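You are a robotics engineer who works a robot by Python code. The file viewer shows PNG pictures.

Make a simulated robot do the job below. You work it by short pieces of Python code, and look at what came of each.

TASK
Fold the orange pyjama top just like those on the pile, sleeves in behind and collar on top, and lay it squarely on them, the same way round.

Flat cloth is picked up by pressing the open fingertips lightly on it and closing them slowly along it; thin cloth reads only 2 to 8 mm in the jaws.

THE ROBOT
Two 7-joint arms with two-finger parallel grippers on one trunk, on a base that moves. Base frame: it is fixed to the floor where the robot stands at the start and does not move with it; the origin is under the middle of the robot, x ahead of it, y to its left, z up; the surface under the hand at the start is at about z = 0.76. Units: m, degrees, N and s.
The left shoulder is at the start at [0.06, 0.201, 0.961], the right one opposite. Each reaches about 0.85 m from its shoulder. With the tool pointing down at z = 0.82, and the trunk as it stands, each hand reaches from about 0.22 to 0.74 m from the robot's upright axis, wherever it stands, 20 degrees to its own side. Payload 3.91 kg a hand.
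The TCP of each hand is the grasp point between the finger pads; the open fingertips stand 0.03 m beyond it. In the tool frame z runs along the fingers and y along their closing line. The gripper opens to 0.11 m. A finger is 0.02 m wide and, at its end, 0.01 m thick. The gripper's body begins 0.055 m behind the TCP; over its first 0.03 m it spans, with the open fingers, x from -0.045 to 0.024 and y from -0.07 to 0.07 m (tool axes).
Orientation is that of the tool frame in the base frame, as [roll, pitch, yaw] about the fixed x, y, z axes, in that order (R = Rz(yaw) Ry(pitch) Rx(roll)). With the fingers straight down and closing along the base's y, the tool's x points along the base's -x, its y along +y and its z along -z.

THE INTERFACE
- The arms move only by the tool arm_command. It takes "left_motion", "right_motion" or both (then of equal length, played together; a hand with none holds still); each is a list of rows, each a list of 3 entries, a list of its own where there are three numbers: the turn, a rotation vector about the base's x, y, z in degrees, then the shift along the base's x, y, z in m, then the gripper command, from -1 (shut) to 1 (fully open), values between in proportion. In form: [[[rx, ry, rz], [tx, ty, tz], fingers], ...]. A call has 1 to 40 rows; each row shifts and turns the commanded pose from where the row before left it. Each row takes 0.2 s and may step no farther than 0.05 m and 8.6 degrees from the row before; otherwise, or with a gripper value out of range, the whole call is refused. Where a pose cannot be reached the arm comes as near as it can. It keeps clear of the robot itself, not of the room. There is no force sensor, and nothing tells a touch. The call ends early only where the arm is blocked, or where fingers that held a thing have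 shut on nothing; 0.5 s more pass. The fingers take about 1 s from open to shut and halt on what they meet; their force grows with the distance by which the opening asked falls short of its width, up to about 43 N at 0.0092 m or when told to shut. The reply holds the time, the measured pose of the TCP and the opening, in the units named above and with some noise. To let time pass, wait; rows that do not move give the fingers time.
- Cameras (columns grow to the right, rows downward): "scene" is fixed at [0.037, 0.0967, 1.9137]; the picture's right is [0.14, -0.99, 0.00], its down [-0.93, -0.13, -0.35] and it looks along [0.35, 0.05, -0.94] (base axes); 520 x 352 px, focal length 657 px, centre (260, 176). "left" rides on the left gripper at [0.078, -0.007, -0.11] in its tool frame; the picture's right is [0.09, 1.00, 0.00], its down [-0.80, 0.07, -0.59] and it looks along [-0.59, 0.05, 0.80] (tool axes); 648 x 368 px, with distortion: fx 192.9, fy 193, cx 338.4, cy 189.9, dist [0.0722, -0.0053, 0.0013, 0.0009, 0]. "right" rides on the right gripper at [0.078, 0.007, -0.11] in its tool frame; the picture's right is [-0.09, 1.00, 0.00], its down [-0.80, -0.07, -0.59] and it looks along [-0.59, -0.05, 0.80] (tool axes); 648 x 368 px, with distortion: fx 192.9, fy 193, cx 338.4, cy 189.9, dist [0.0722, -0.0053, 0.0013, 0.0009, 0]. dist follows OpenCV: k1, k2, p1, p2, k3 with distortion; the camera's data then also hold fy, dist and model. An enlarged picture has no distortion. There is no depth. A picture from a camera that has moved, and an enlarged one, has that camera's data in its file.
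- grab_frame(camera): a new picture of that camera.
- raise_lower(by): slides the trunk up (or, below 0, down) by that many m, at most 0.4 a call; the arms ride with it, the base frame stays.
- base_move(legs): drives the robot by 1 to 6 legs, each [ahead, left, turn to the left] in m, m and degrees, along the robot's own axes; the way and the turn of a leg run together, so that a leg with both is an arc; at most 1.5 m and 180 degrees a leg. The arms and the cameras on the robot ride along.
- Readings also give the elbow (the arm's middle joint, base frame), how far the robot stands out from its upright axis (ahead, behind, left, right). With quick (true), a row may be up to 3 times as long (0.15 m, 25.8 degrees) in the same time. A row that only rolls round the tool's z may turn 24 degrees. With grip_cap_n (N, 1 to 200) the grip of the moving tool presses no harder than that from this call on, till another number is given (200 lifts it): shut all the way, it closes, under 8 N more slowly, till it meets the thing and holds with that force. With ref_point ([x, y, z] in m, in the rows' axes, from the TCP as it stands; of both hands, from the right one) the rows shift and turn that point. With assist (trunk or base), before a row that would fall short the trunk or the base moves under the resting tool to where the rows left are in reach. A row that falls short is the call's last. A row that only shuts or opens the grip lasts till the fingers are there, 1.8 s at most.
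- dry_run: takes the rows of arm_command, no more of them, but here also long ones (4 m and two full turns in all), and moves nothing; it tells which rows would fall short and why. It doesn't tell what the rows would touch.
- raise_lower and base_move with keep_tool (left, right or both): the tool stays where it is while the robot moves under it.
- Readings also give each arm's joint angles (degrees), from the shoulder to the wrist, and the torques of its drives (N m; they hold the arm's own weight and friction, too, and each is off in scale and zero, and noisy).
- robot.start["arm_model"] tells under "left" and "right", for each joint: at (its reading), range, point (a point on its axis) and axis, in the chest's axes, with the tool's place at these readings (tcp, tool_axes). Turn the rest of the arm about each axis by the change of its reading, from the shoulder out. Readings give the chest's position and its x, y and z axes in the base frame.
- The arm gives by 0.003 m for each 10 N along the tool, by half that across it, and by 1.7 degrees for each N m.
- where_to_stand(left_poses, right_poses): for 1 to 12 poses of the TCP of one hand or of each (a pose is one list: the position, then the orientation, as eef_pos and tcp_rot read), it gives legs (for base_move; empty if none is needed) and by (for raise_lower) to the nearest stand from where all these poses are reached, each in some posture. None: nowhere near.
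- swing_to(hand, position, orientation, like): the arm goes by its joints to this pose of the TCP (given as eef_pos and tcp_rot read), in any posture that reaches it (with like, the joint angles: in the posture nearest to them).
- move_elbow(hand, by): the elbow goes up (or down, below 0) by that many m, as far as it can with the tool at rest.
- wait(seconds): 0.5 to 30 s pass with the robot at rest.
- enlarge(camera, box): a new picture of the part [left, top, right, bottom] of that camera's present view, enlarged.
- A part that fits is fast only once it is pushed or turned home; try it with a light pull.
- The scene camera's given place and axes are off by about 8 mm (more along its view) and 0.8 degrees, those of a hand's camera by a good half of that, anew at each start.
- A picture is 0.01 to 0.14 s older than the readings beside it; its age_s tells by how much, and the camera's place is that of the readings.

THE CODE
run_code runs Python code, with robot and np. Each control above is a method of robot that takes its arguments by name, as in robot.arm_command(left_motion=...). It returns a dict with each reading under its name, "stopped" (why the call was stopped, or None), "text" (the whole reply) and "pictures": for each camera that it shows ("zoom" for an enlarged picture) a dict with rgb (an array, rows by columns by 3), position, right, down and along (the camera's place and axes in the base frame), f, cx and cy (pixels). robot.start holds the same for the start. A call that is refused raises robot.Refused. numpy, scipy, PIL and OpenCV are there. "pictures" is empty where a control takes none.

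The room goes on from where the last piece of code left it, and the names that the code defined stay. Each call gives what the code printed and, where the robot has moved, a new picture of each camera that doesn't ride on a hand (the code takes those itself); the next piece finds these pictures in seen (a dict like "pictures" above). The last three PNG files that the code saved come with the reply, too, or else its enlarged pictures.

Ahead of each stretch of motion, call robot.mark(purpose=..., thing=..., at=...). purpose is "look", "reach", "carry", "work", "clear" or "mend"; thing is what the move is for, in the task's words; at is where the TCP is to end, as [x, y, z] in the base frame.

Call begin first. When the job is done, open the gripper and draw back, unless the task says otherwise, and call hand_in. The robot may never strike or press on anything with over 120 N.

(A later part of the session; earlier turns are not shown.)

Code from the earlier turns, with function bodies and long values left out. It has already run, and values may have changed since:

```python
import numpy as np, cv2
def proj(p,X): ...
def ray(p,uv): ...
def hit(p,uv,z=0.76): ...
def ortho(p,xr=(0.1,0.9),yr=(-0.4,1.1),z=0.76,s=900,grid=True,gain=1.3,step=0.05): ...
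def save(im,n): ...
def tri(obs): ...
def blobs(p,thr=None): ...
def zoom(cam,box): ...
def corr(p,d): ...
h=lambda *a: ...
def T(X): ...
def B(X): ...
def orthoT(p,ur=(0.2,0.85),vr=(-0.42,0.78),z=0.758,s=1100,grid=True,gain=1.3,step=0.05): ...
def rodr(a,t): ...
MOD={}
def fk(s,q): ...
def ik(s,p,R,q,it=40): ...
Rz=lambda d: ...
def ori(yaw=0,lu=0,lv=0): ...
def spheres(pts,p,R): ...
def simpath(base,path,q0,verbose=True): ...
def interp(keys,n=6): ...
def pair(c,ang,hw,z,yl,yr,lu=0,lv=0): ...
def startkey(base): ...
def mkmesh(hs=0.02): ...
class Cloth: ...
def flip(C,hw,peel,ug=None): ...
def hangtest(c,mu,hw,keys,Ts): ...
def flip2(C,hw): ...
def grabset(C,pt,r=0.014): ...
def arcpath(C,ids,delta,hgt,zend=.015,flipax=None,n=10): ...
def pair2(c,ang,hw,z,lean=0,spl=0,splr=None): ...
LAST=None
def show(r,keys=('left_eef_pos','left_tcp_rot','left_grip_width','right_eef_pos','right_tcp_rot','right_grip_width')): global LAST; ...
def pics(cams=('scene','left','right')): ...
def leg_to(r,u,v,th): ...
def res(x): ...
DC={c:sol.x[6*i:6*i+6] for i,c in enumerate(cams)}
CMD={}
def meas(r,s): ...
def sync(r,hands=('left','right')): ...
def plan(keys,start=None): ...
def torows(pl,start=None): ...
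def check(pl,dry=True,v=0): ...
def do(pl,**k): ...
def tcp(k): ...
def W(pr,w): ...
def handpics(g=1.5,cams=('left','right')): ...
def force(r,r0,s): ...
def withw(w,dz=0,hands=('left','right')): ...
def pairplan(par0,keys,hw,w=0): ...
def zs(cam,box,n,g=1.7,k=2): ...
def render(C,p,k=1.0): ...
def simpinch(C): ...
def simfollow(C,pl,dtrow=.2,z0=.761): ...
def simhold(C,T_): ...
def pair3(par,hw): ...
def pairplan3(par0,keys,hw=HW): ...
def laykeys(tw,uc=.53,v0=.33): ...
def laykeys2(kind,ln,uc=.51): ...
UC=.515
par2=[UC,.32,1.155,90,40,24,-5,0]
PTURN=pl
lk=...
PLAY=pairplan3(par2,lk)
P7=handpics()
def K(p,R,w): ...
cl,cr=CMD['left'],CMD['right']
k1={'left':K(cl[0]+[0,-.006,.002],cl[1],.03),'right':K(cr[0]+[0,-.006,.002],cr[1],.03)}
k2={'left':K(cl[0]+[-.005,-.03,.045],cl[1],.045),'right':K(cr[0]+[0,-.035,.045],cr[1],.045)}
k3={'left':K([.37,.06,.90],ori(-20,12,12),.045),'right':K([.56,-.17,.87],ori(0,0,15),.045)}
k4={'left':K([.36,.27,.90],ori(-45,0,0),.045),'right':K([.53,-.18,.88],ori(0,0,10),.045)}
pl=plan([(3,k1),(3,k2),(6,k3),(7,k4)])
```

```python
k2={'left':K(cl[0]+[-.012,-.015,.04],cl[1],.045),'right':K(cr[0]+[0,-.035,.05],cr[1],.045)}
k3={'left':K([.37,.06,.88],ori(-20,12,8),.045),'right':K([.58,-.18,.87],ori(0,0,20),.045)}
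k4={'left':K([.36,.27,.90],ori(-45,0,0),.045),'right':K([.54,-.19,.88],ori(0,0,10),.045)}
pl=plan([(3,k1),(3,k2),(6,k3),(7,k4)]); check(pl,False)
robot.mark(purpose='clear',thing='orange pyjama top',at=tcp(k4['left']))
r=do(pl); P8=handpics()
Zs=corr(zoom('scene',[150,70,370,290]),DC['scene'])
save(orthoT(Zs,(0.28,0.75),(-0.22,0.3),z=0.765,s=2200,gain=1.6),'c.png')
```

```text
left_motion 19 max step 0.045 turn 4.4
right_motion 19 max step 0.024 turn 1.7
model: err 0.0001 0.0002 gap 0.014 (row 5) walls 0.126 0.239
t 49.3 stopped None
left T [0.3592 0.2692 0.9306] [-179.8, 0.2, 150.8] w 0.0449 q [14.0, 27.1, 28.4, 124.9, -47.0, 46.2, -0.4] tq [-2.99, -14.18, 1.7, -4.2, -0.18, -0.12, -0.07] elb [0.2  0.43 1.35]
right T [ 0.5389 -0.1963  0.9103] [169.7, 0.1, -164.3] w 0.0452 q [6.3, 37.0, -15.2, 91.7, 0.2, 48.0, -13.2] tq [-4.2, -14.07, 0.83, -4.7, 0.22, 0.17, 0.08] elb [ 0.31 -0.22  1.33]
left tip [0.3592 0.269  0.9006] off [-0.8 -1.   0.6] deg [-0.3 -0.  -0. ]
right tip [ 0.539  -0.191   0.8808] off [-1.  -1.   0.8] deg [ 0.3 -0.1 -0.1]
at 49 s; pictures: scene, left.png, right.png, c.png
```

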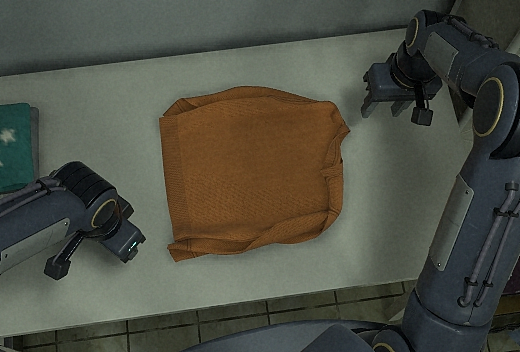

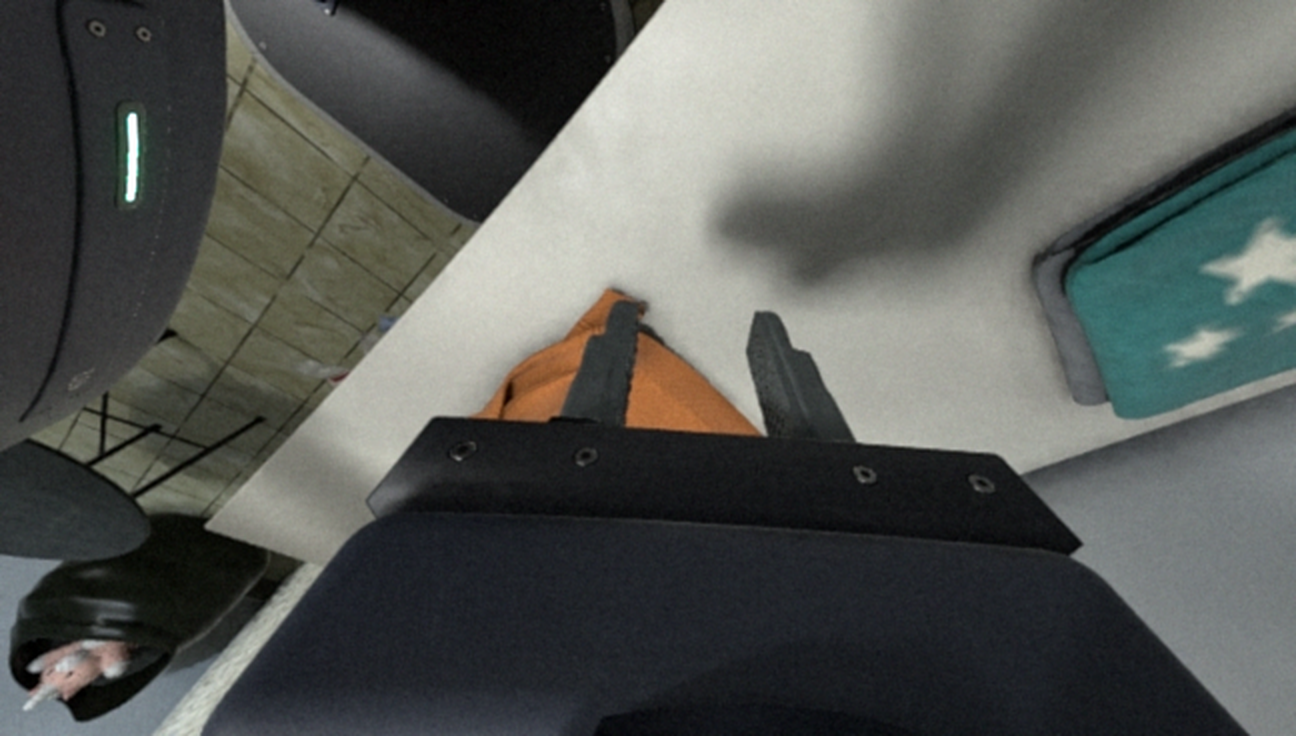

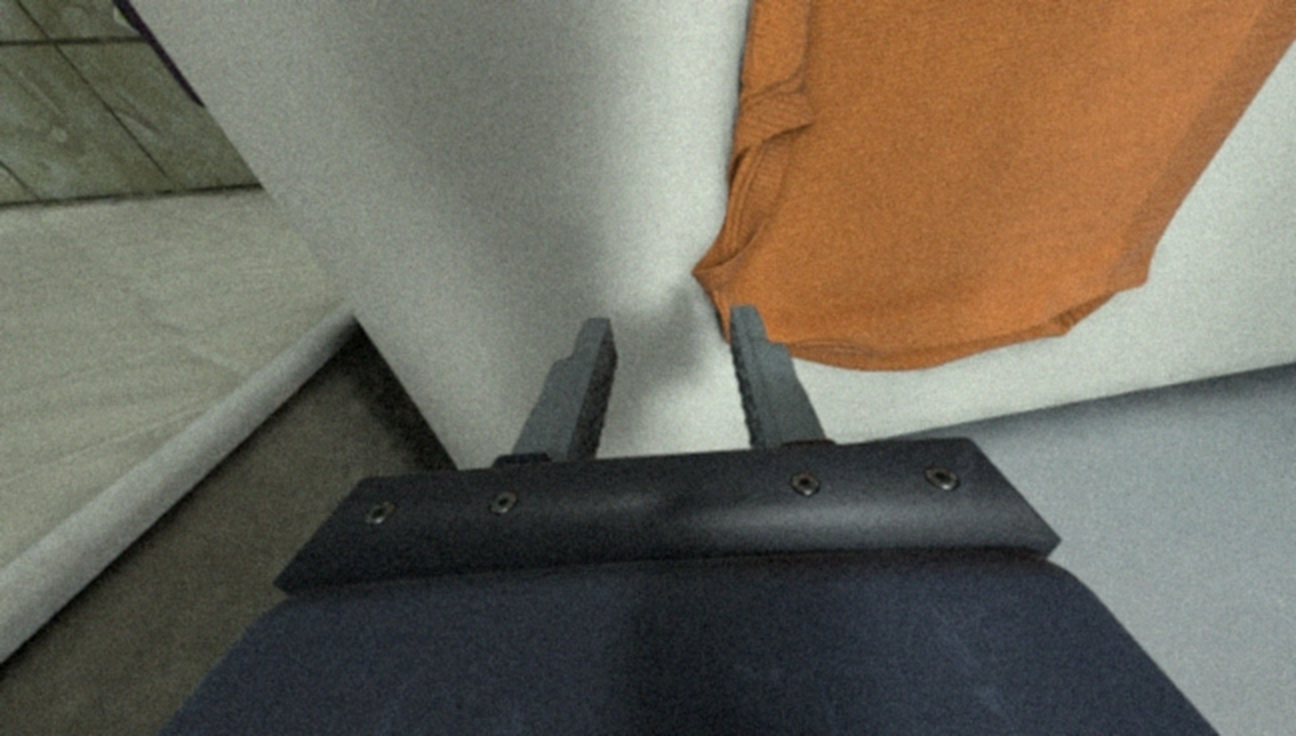

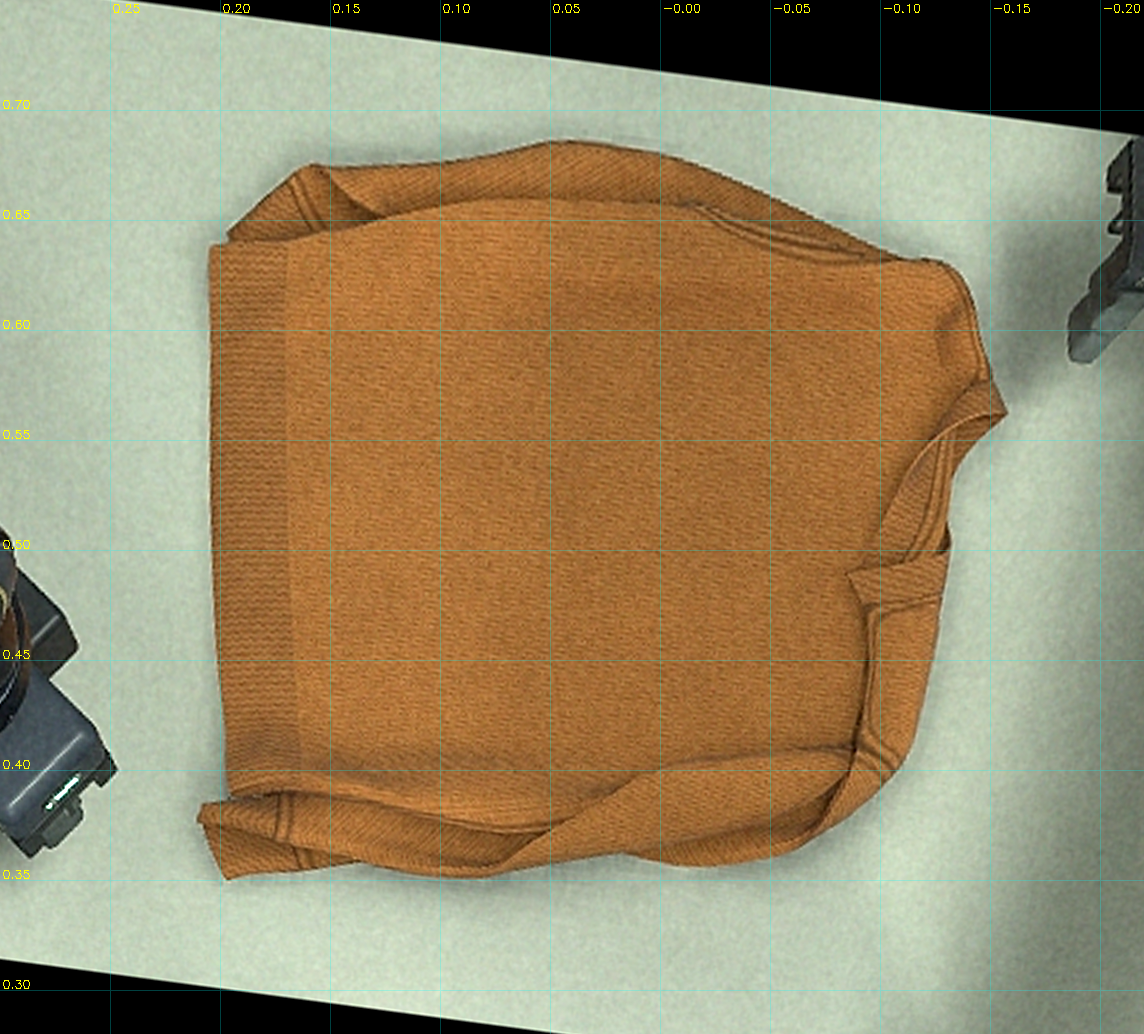

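```python
Za=zs('scene',[160,190,270,270],'a',2.0); Zb=zs('scene',[250,150,360,260],'b',2.0); Zc=zs('scene',[150,75,350,150],'c',2.0)
```

```text
at 49 s; pictures: a.png, b.png, c.png
```

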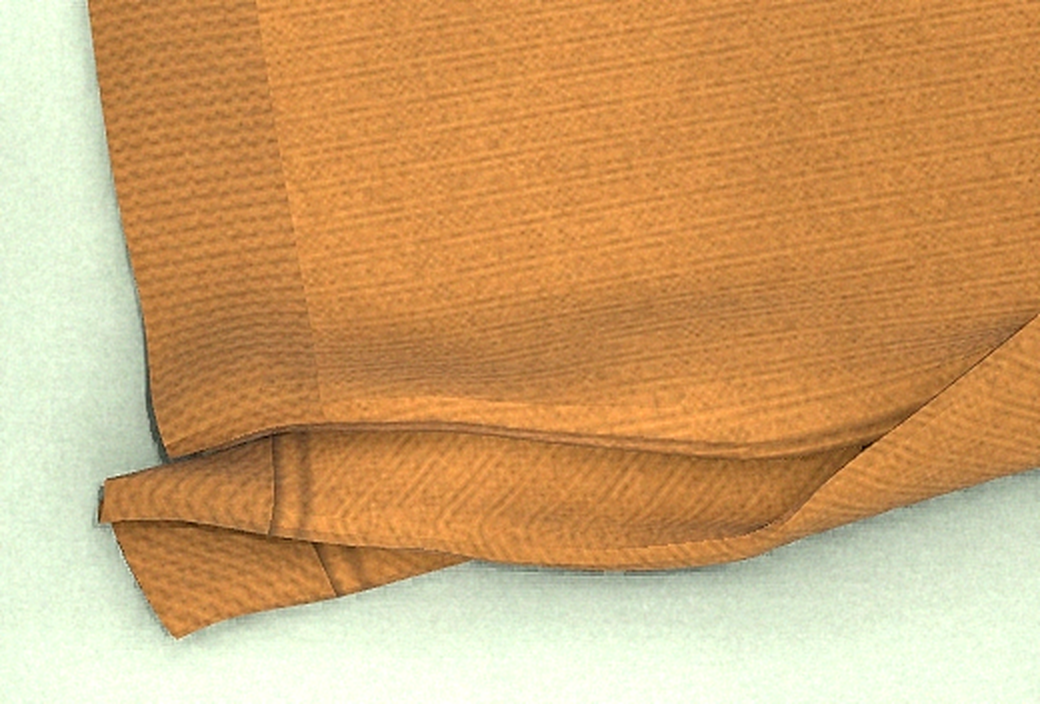

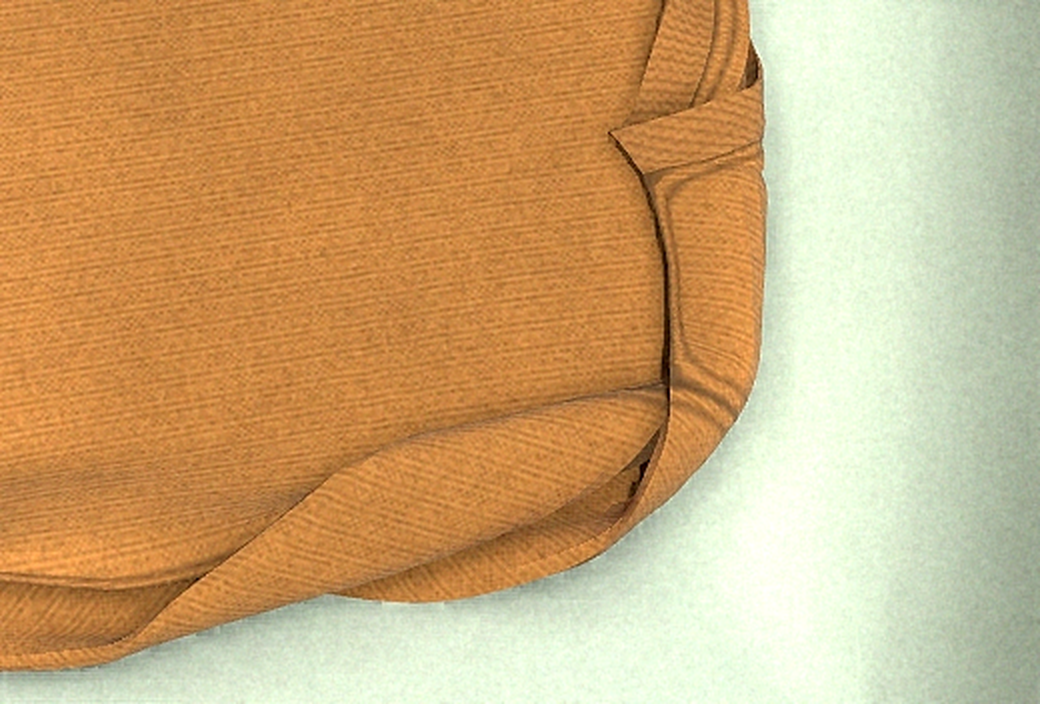

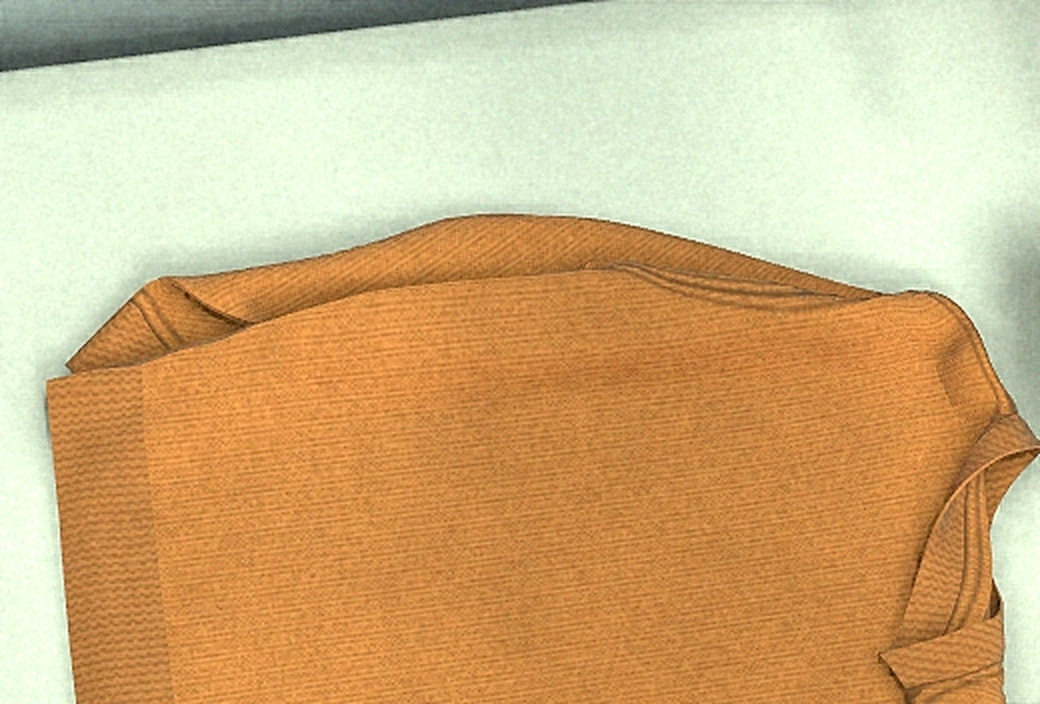

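```python
Zd=zs('right',[320,0,600,200],'a',2.0); Ze=zs('left',[225,130,400,220],'b',1.6)
```

```text
at 49 s; pictures: a.png, b.png
```

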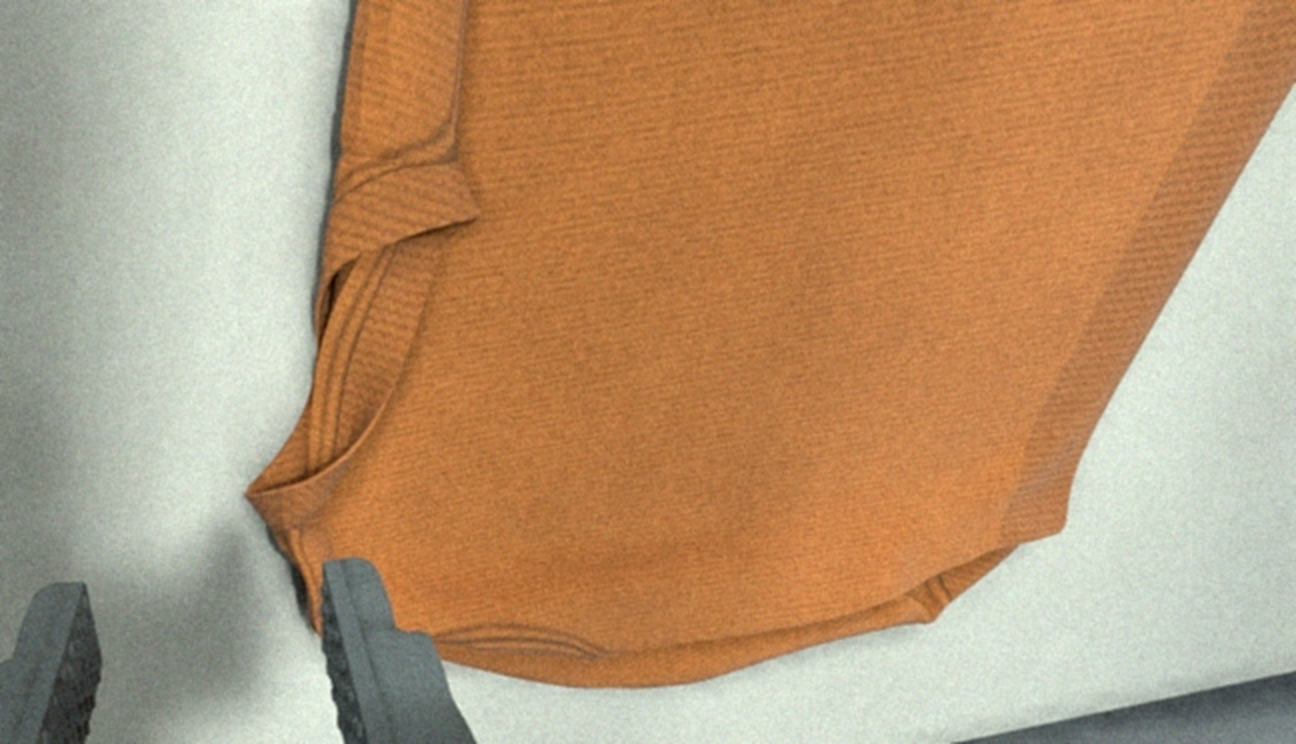

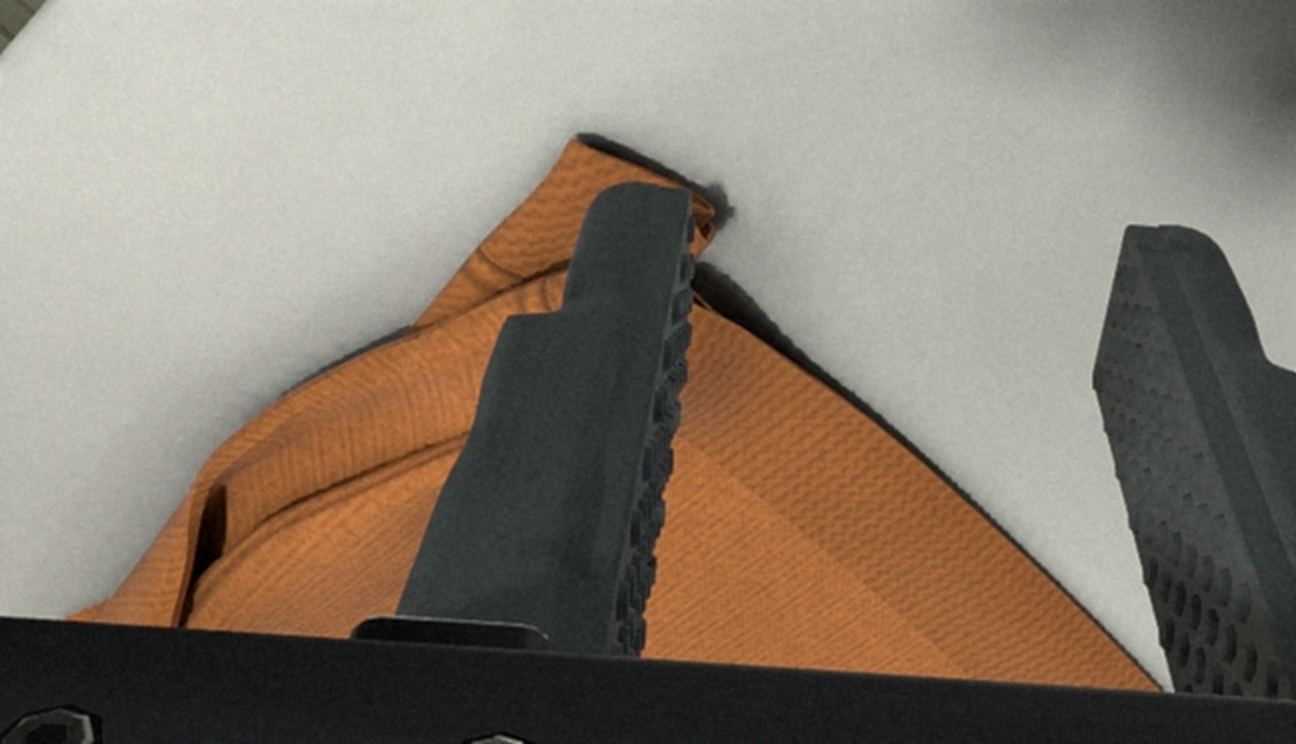

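```python
def triT(*o):
    X,e=tri(list(o)); return T(X).round(4),e
print('near tip',triT((Zb,h(610,131)),(Zd,h(479,216))))
print('near neck',triT((Zb,h(646,176)),(Zd,h(458,160))))
print('collar edge at crease',triT((Zb,h(752,86)),(Zd,h(360,258))))
print('far tip',triT((Zc,h(1039,449)),(Zd,h(246,495))))
print('far hem corner',triT((Zc,h(47,380)),(Zd,h(1066,530))))
print('far cuff fold',triT((Zc,h(162,277)),(Zd,h(934,623))))
print('near cuff corner',triT((Za,h(177,637)),(Ze,h(572,139))))
print('near cuff seam',triT((Za,h(336,595)),(Ze,h(479,245))))
print('near sleeve notch',triT((Za,h(470,560)),(Ze,h(412,330))))
print('sleeve ridge',triT((Za,h(775,522)),(Ze,h(225,485))))
```

```text
near tip (array([ 0.4875, -0.0841,  0.7701]), [array([-0. ,  0.1]), array([0. , 0.1])])
near neck (array([ 0.4729, -0.0921,  0.7696]), [array([-0.5, -0.6]), array([-0.3, -0.8])])
collar edge at crease (array([ 0.492 , -0.1251,  0.7825]), [array([-0.7, -1. ]), array([-0.6, -1.2])])
far tip (array([ 0.5643, -0.1578,  0.7593]), [array([-0.1, -0.3]), array([-0.1, -0.3])])
far hem corner (array([0.6334, 0.2032, 0.7748]), [array([-0. , -0.1]), array([ 0., -0.])])
far cuff fold (array([0.6705, 0.1571, 0.7753]), [array([ 0. , -0.8]), array([ 0.1, -0.7])])
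near cuff corner (array([0.3524, 0.1968, 0.7607]), [array([-0.2, -3.7]), array([-2.3, -3.2])])
near cuff seam (array([0.3566, 0.164 , 0.761 ]), [array([-0.3, -3.3]), array([-2. , -2.6])])
near sleeve notch (array([0.3608, 0.1362, 0.7605]), [array([-0.5, -4.4]), array([-2.7, -3.2])])
sleeve ridge (array([0.3587, 0.0735, 0.7673]), [array([-0.5, -4.4]), array([-2.7, -2.9])])
at 49 s; pictures: none, as the robot has not moved
```

```python
kL=K([.374,.181,.80],ori(-90,3,0),.064); kR=K([.465,-.062,.80],ori(90,0,0),.03)
k1={'left':K([.37,.20,.84],ori(-80,2,0),.06),'right':K([.48,-.09,.84],ori(70,0,2),.033)}
pl=plan([(9,k1),(4,{'left':kL,'right':kR})]); check(pl,True,4); PA=pl
```

```text
left_motion 13 max step 0.012 turn 3.9
right_motion 13 max step 0.016 turn 7.8
0 err 0.000 0.000 gap 0.287 wall 0.196 0.236 [ 13  29  28 124 -49  46  -1] [  5  37 -14  94  -3  47 -17] [0.21 0.43 1.35] [ 0.31 -0.21  1.33]
4 err 0.000 0.000 gap 0.268 wall 0.206 0.248 [  8  37  28 124 -57  44  -4] [  0  37 -10 102 -13  41 -32] [0.25 0.41 1.33] [ 0.31 -0.2   1.33]
8 err 0.000 0.000 gap 0.199 wall 0.223 0.264 [  4  44  27 123 -66  42  -9] [ -4  40  -7 108 -25  34 -45] [0.29 0.4  1.3 ] [ 0.32 -0.18  1.33]
12 err 0.000 0.000 gap 0.152 wall 0.239 0.286 [  1  52  23 121 -76  39  -8] [ -7  47  -6 110 -34  29 -52] [0.32 0.38 1.28] [ 0.35 -0.15  1.31]
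model: err 0.0000 0.0000 gap 0.152 (row 12) walls 0.196 0.236
every row is in reach
at 49 s; pictures: scene
```

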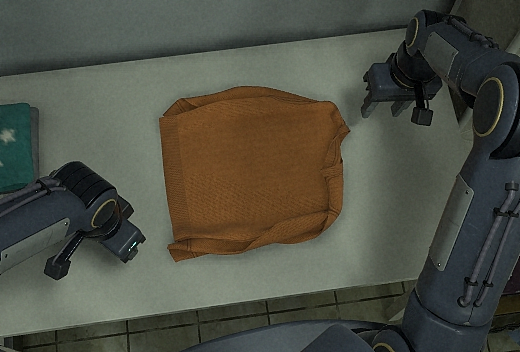

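```python
robot.mark(purpose='reach',thing='orange pyjama top, near cuff and shoulder',at=tcp(kL))
r=do(PA); P9=handpics()
save(np.hstack([orthoT(P9['left'],(0.3,0.52),(0.05,0.27),z=0.768,s=2800,gain=1.8,step=0.02),orthoT(P9['right'],(0.35,0.57),(-0.18,0.04),z=0.768,s=2800,gain=2,step=0.02)]),'c.png')
```

```text
t 53.3 stopped None
left T [0.372  0.1802 0.8309] [177.0, 0.2, 105.7] w 0.064 q [0.6, 52.0, 23.0, 121.7, -76.5, 38.9, -8.0] tq [-4.33, -19.22, 2.41, -2.86, 0.02, 0.08, -0.08] elb [0.32 0.38 1.28]
right T [ 0.4636 -0.0636  0.8304] [179.7, 0.0, -74.1] w 0.0309 q [-7.0, 46.4, -7.2, 110.3, -32.6, 28.4, -53.2] tq [-4.31, -12.55, 1.53, -2.2, 0.06, 0.06, 0.11] elb [ 0.34 -0.15  1.31]
left tip [0.3736 0.1801 0.8009] off [-0.4 -0.9  0.9] deg [-0.2  0.  -0.1]
right tip [ 0.4634 -0.0636  0.8004] off [-1.6 -1.6  0.4] deg [-0.   0.3  0.1]
Traceback (most recent call last):
  File "code38", line 4, in <module>
    save(np.hstack([orthoT(P9['left'],(0.3,0.52),(0.05,0.27),z=0.768,s=2800,gain=1.8,step=0.02),orthoT(P9['right'],(0.35,0.57),(-0.18,0.04),z=0.768,s=2800,gain=2,step=0.02)]),'c.png')
         ~~~~~~~~~^^^^^^^^^^^^^^^^^^^^^^^^^^^^^^^^^^^^^^^^^^^^^^^^^^^^^^^^^^^^^^^^^^^^^^^^^^^^^^^^^^^^^^^^^^^^^^^^^^^^^^^^^^^^^^^^^^^^^^^^^^^^^^^^^^^^^^^^^^^^^^^^^^^^^^^^^^^^
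ValueError: all the input array dimensions except for the concatenation axis must match exactly, but along dimension 0, the array at index 0 has size 616 and the array at index 1 has size 615
at 53 s; pictures: scene, left.png, right.png
```

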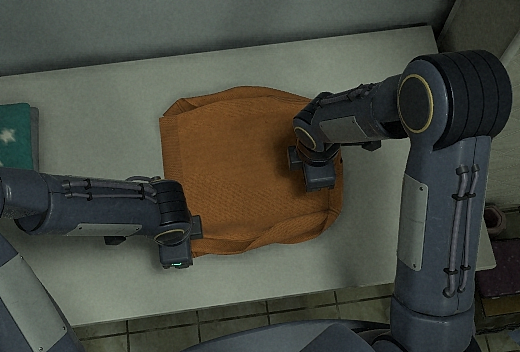

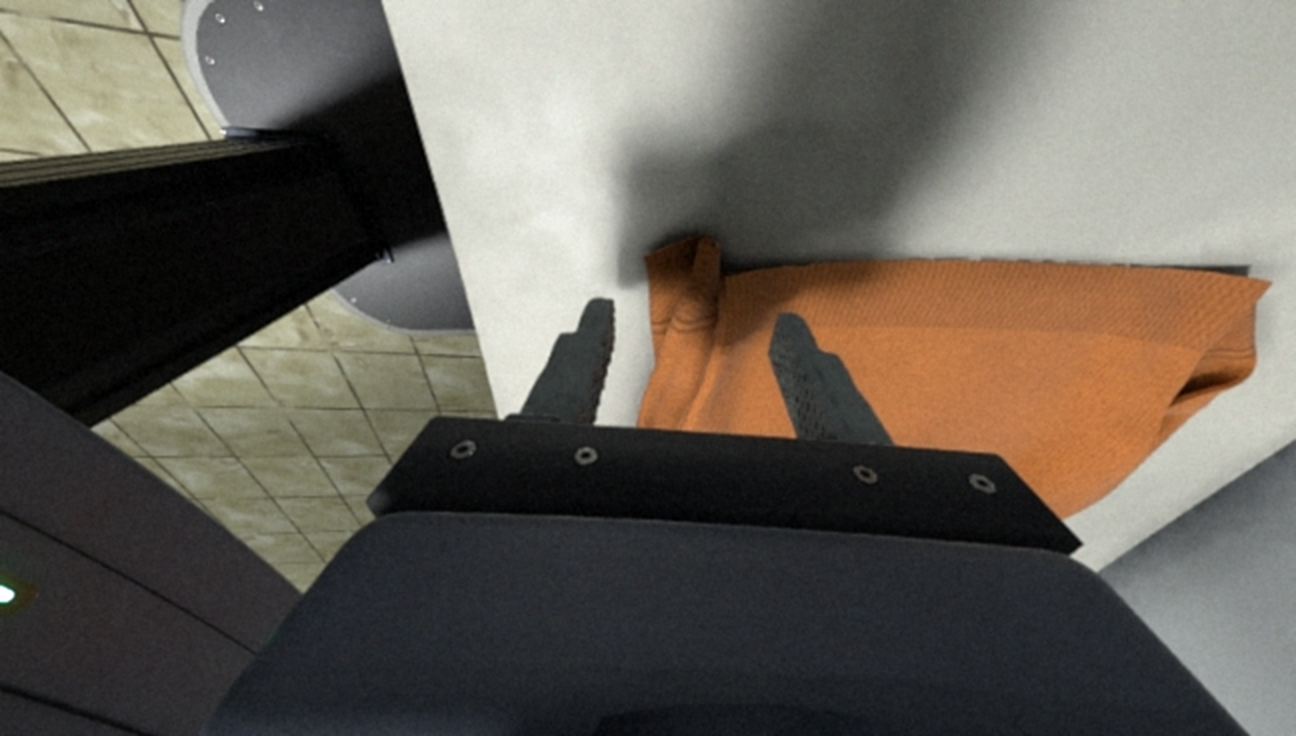

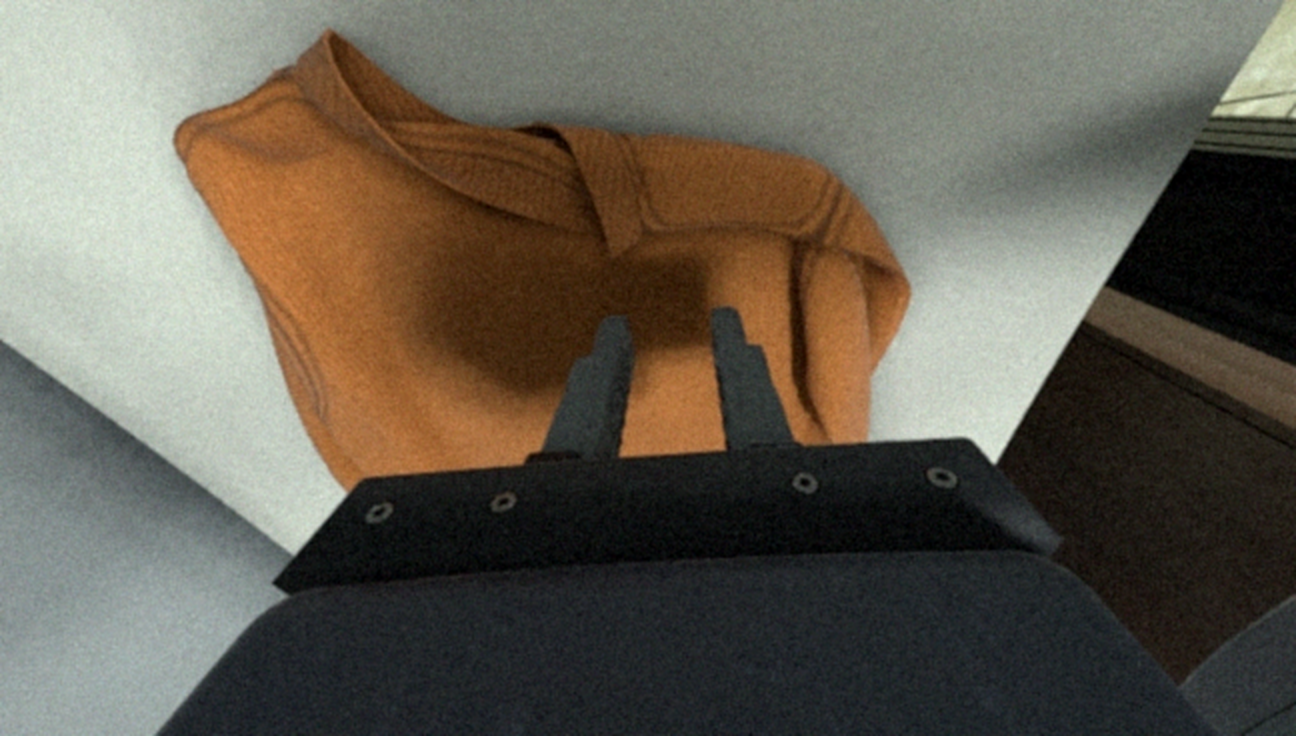

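```python
Zf=zs('left',[290,105,420,220],'a',1.8)
save(orthoT(Zf,(0.32,0.46),(0.10,0.24),z=0.768,s=5000,gain=1.8,step=0.01),'b.png')
save(orthoT(P9['right'],(0.33,0.66),(-0.18,0.04),z=0.768,s=2800,gain=2,step=0.02),'c.png')
```

```text
at 53 s; pictures: a.png, b.png, c.png
```

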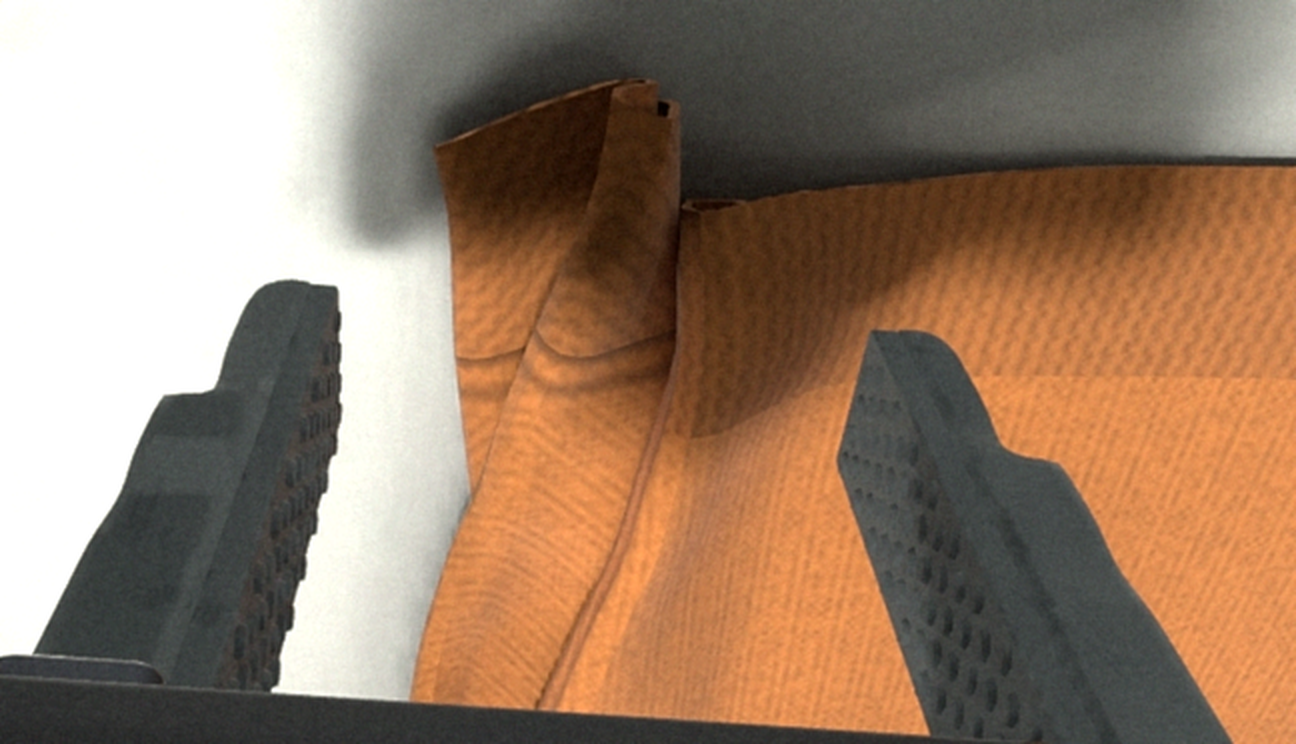

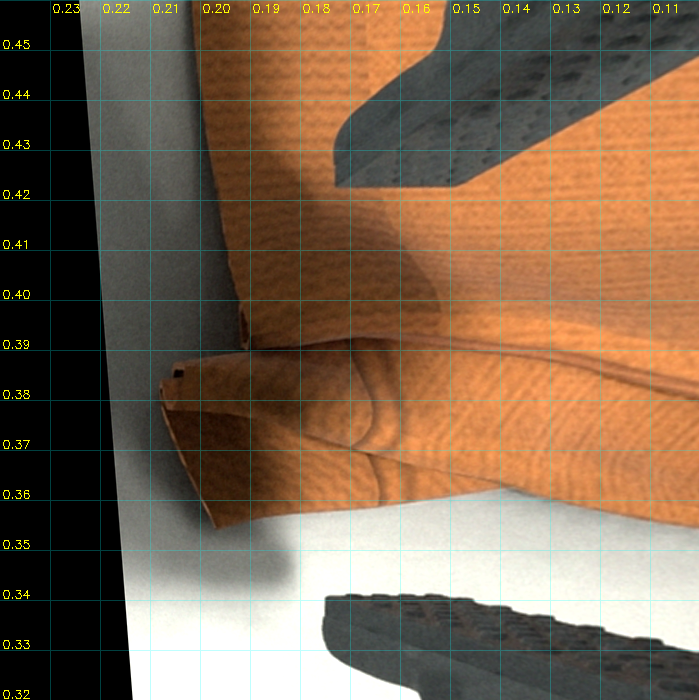

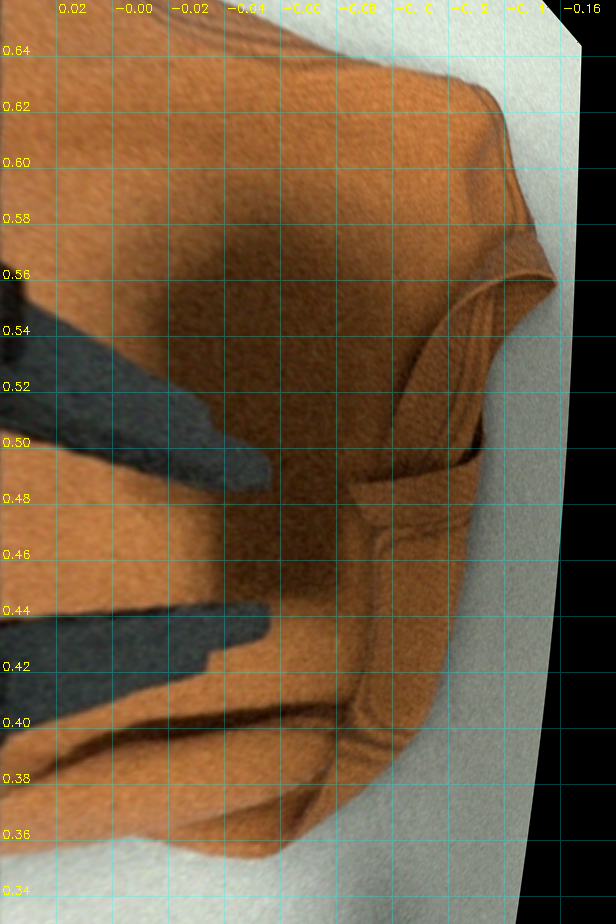

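```python
r0=LAST
k1={'left':K([.3775,.179,.7615],ori(-90,3,0),.058),'right':K([.464,-.062,.775],ori(90,0,0),.03)}
k2={'left':K([.396,.179,.7603],ori(-90,3,0),.014)}
k3={'left':K([.400,.179,.7603],ori(-90,3,0),0),'right':K([.464,-.062,.7645],ori(90,0,0),.03)}
robot.mark(purpose='reach',thing='orange pyjama top, near cuff and hem corner',at=tcp(k3['left']))
pl=plan([(4,k1),(1,{'left':K([.3778,.179,.761],ori(-90,3,0),.058)}),(6,k2),(2,k3),(1,k3)])
r=do(pl)
for s in MOD: print(s,force(r,r0,s))
Zf=zs('left',[290,105,420,220],'a',1.8); Zg=zs('right',[230,40,480,220],'b',2.0)
```

```text
t 56.3 stopped None
left T [0.3974 0.178  0.7924] [177.3, 0.1, 105.7] w 0.0052 q [0.5, 59.2, 19.6, 114.9, -79.2, 37.4, -9.2] tq [-4.97, -18.61, 1.98, -2.84, -0.26, -0.06, -0.05] elb [0.34 0.37 1.24]
right T [ 0.4626 -0.0637  0.795 ] [179.7, 0.0, -74.1] w 0.0309 q [-6.7, 52.1, -9.1, 109.2, -34.2, 23.3, -51.7] tq [-4.53, -13.74, 1.06, -2.06, 0.07, 0.12, 0.07] elb [ 0.37 -0.14  1.29]
left tip [0.3988 0.178  0.7624] off [-1.2 -1.   2.1] deg [-0.1  0.3 -0.1]
right tip [ 0.4625 -0.0637  0.765 ] off [-1.5 -1.7  0.5] deg [-0.   0.3  0.1]
left [ 0.3 -0.8 -2. ]
right [-0.9 -1.1  3.9]
at 57 s; pictures: scene, a.png, b.png
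```

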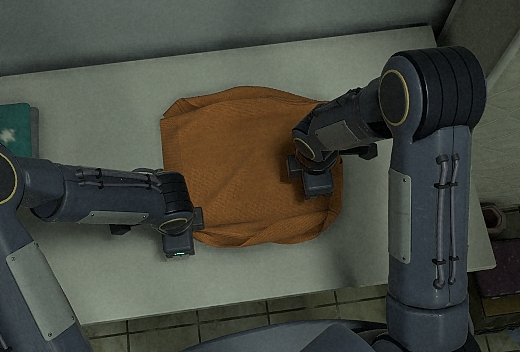

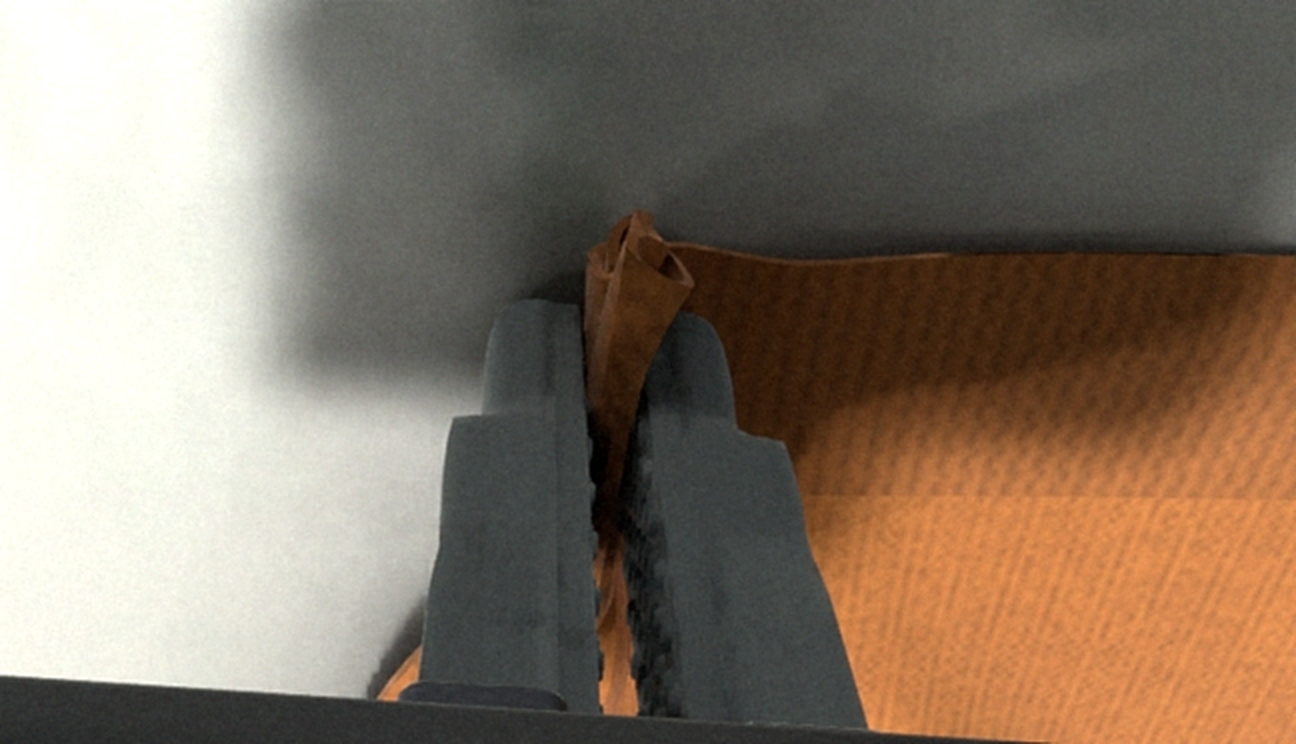

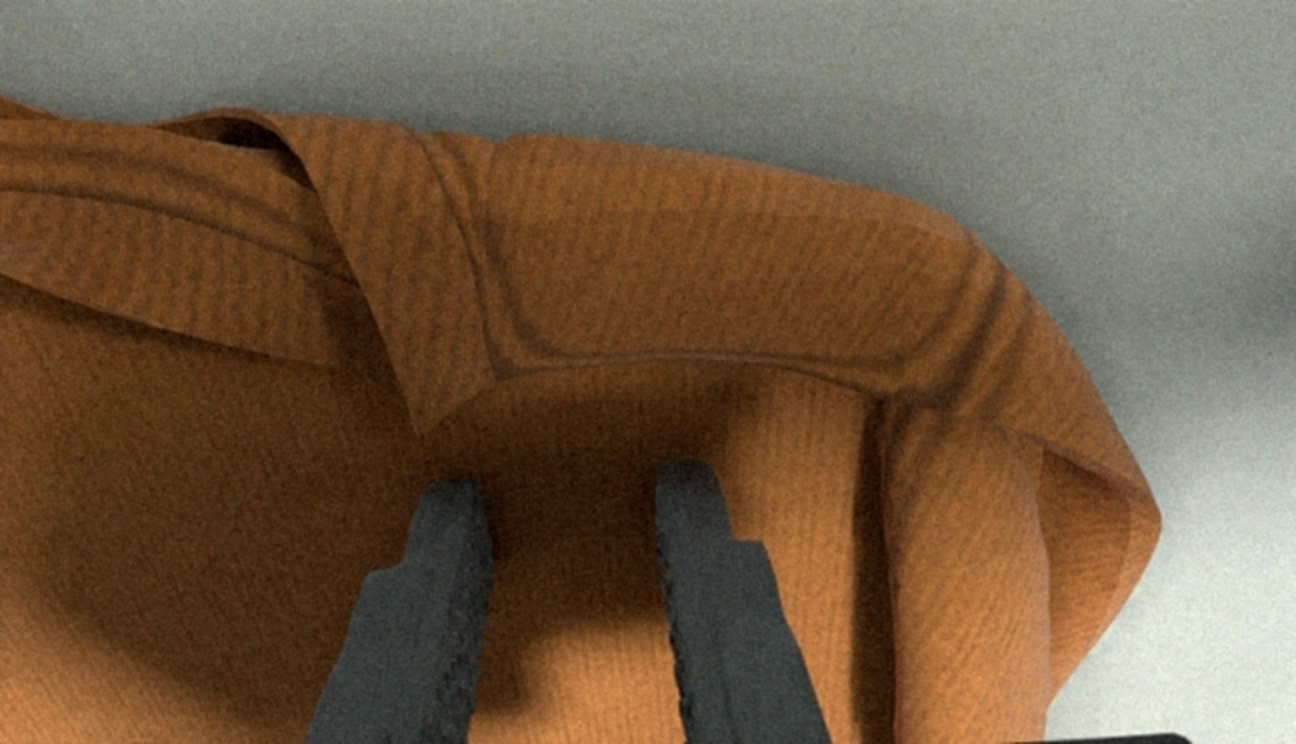

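```python
Rr=ori(90,0,0)
k=[(2,{'right':K([.464,-.078,.7636],Rr,.03)}),(6,{'right':K([.460,-.15,.7640],Rr,.03)}),(3,{'right':K([.45,-.172,.785],Rr,.035)}),(4,{'right':K([.41,-.12,.83],Rr,.055)})]
robot.mark(purpose='mend',thing='orange pyjama top, stroke the bent shoulder flat',at=tcp(k[1][1]['right']))
r=do(plan(k)); P10=handpics()
save(orthoT(P10['right'],(0.3,0.66),(-0.22,0.04),z=0.768,s=2400,gain=2,step=0.02),'c.png')
```

```text
t 60.1 stopped None
left T [0.3975 0.1779 0.7924] [177.3, 0.1, 105.7] w 0.0052 q [0.5, 59.2, 19.6, 114.9, -79.2, 37.4, -9.2] tq [-4.76, -19.81, 2.17, -2.49, -0.18, -0.06, -0.07] elb [0.34 0.37 1.24]
right T [ 0.4081 -0.1228  0.8607] [-180.0, 0.2, -74.1] w 0.055 q [-1.2, 33.7, -8.5, 123.5, -37.0, 25.6, -56.7] tq [-2.76, -10.17, 1.38, -2.23, 0.08, 0.13, 0.05] elb [ 0.29 -0.2   1.35]
right tip [ 0.4081 -0.1226  0.8307] off [-1.9 -2.6  0.7] deg [0.2 0.  0.1]
at 60 s; pictures: scene, left.png, right.png, c.png
```

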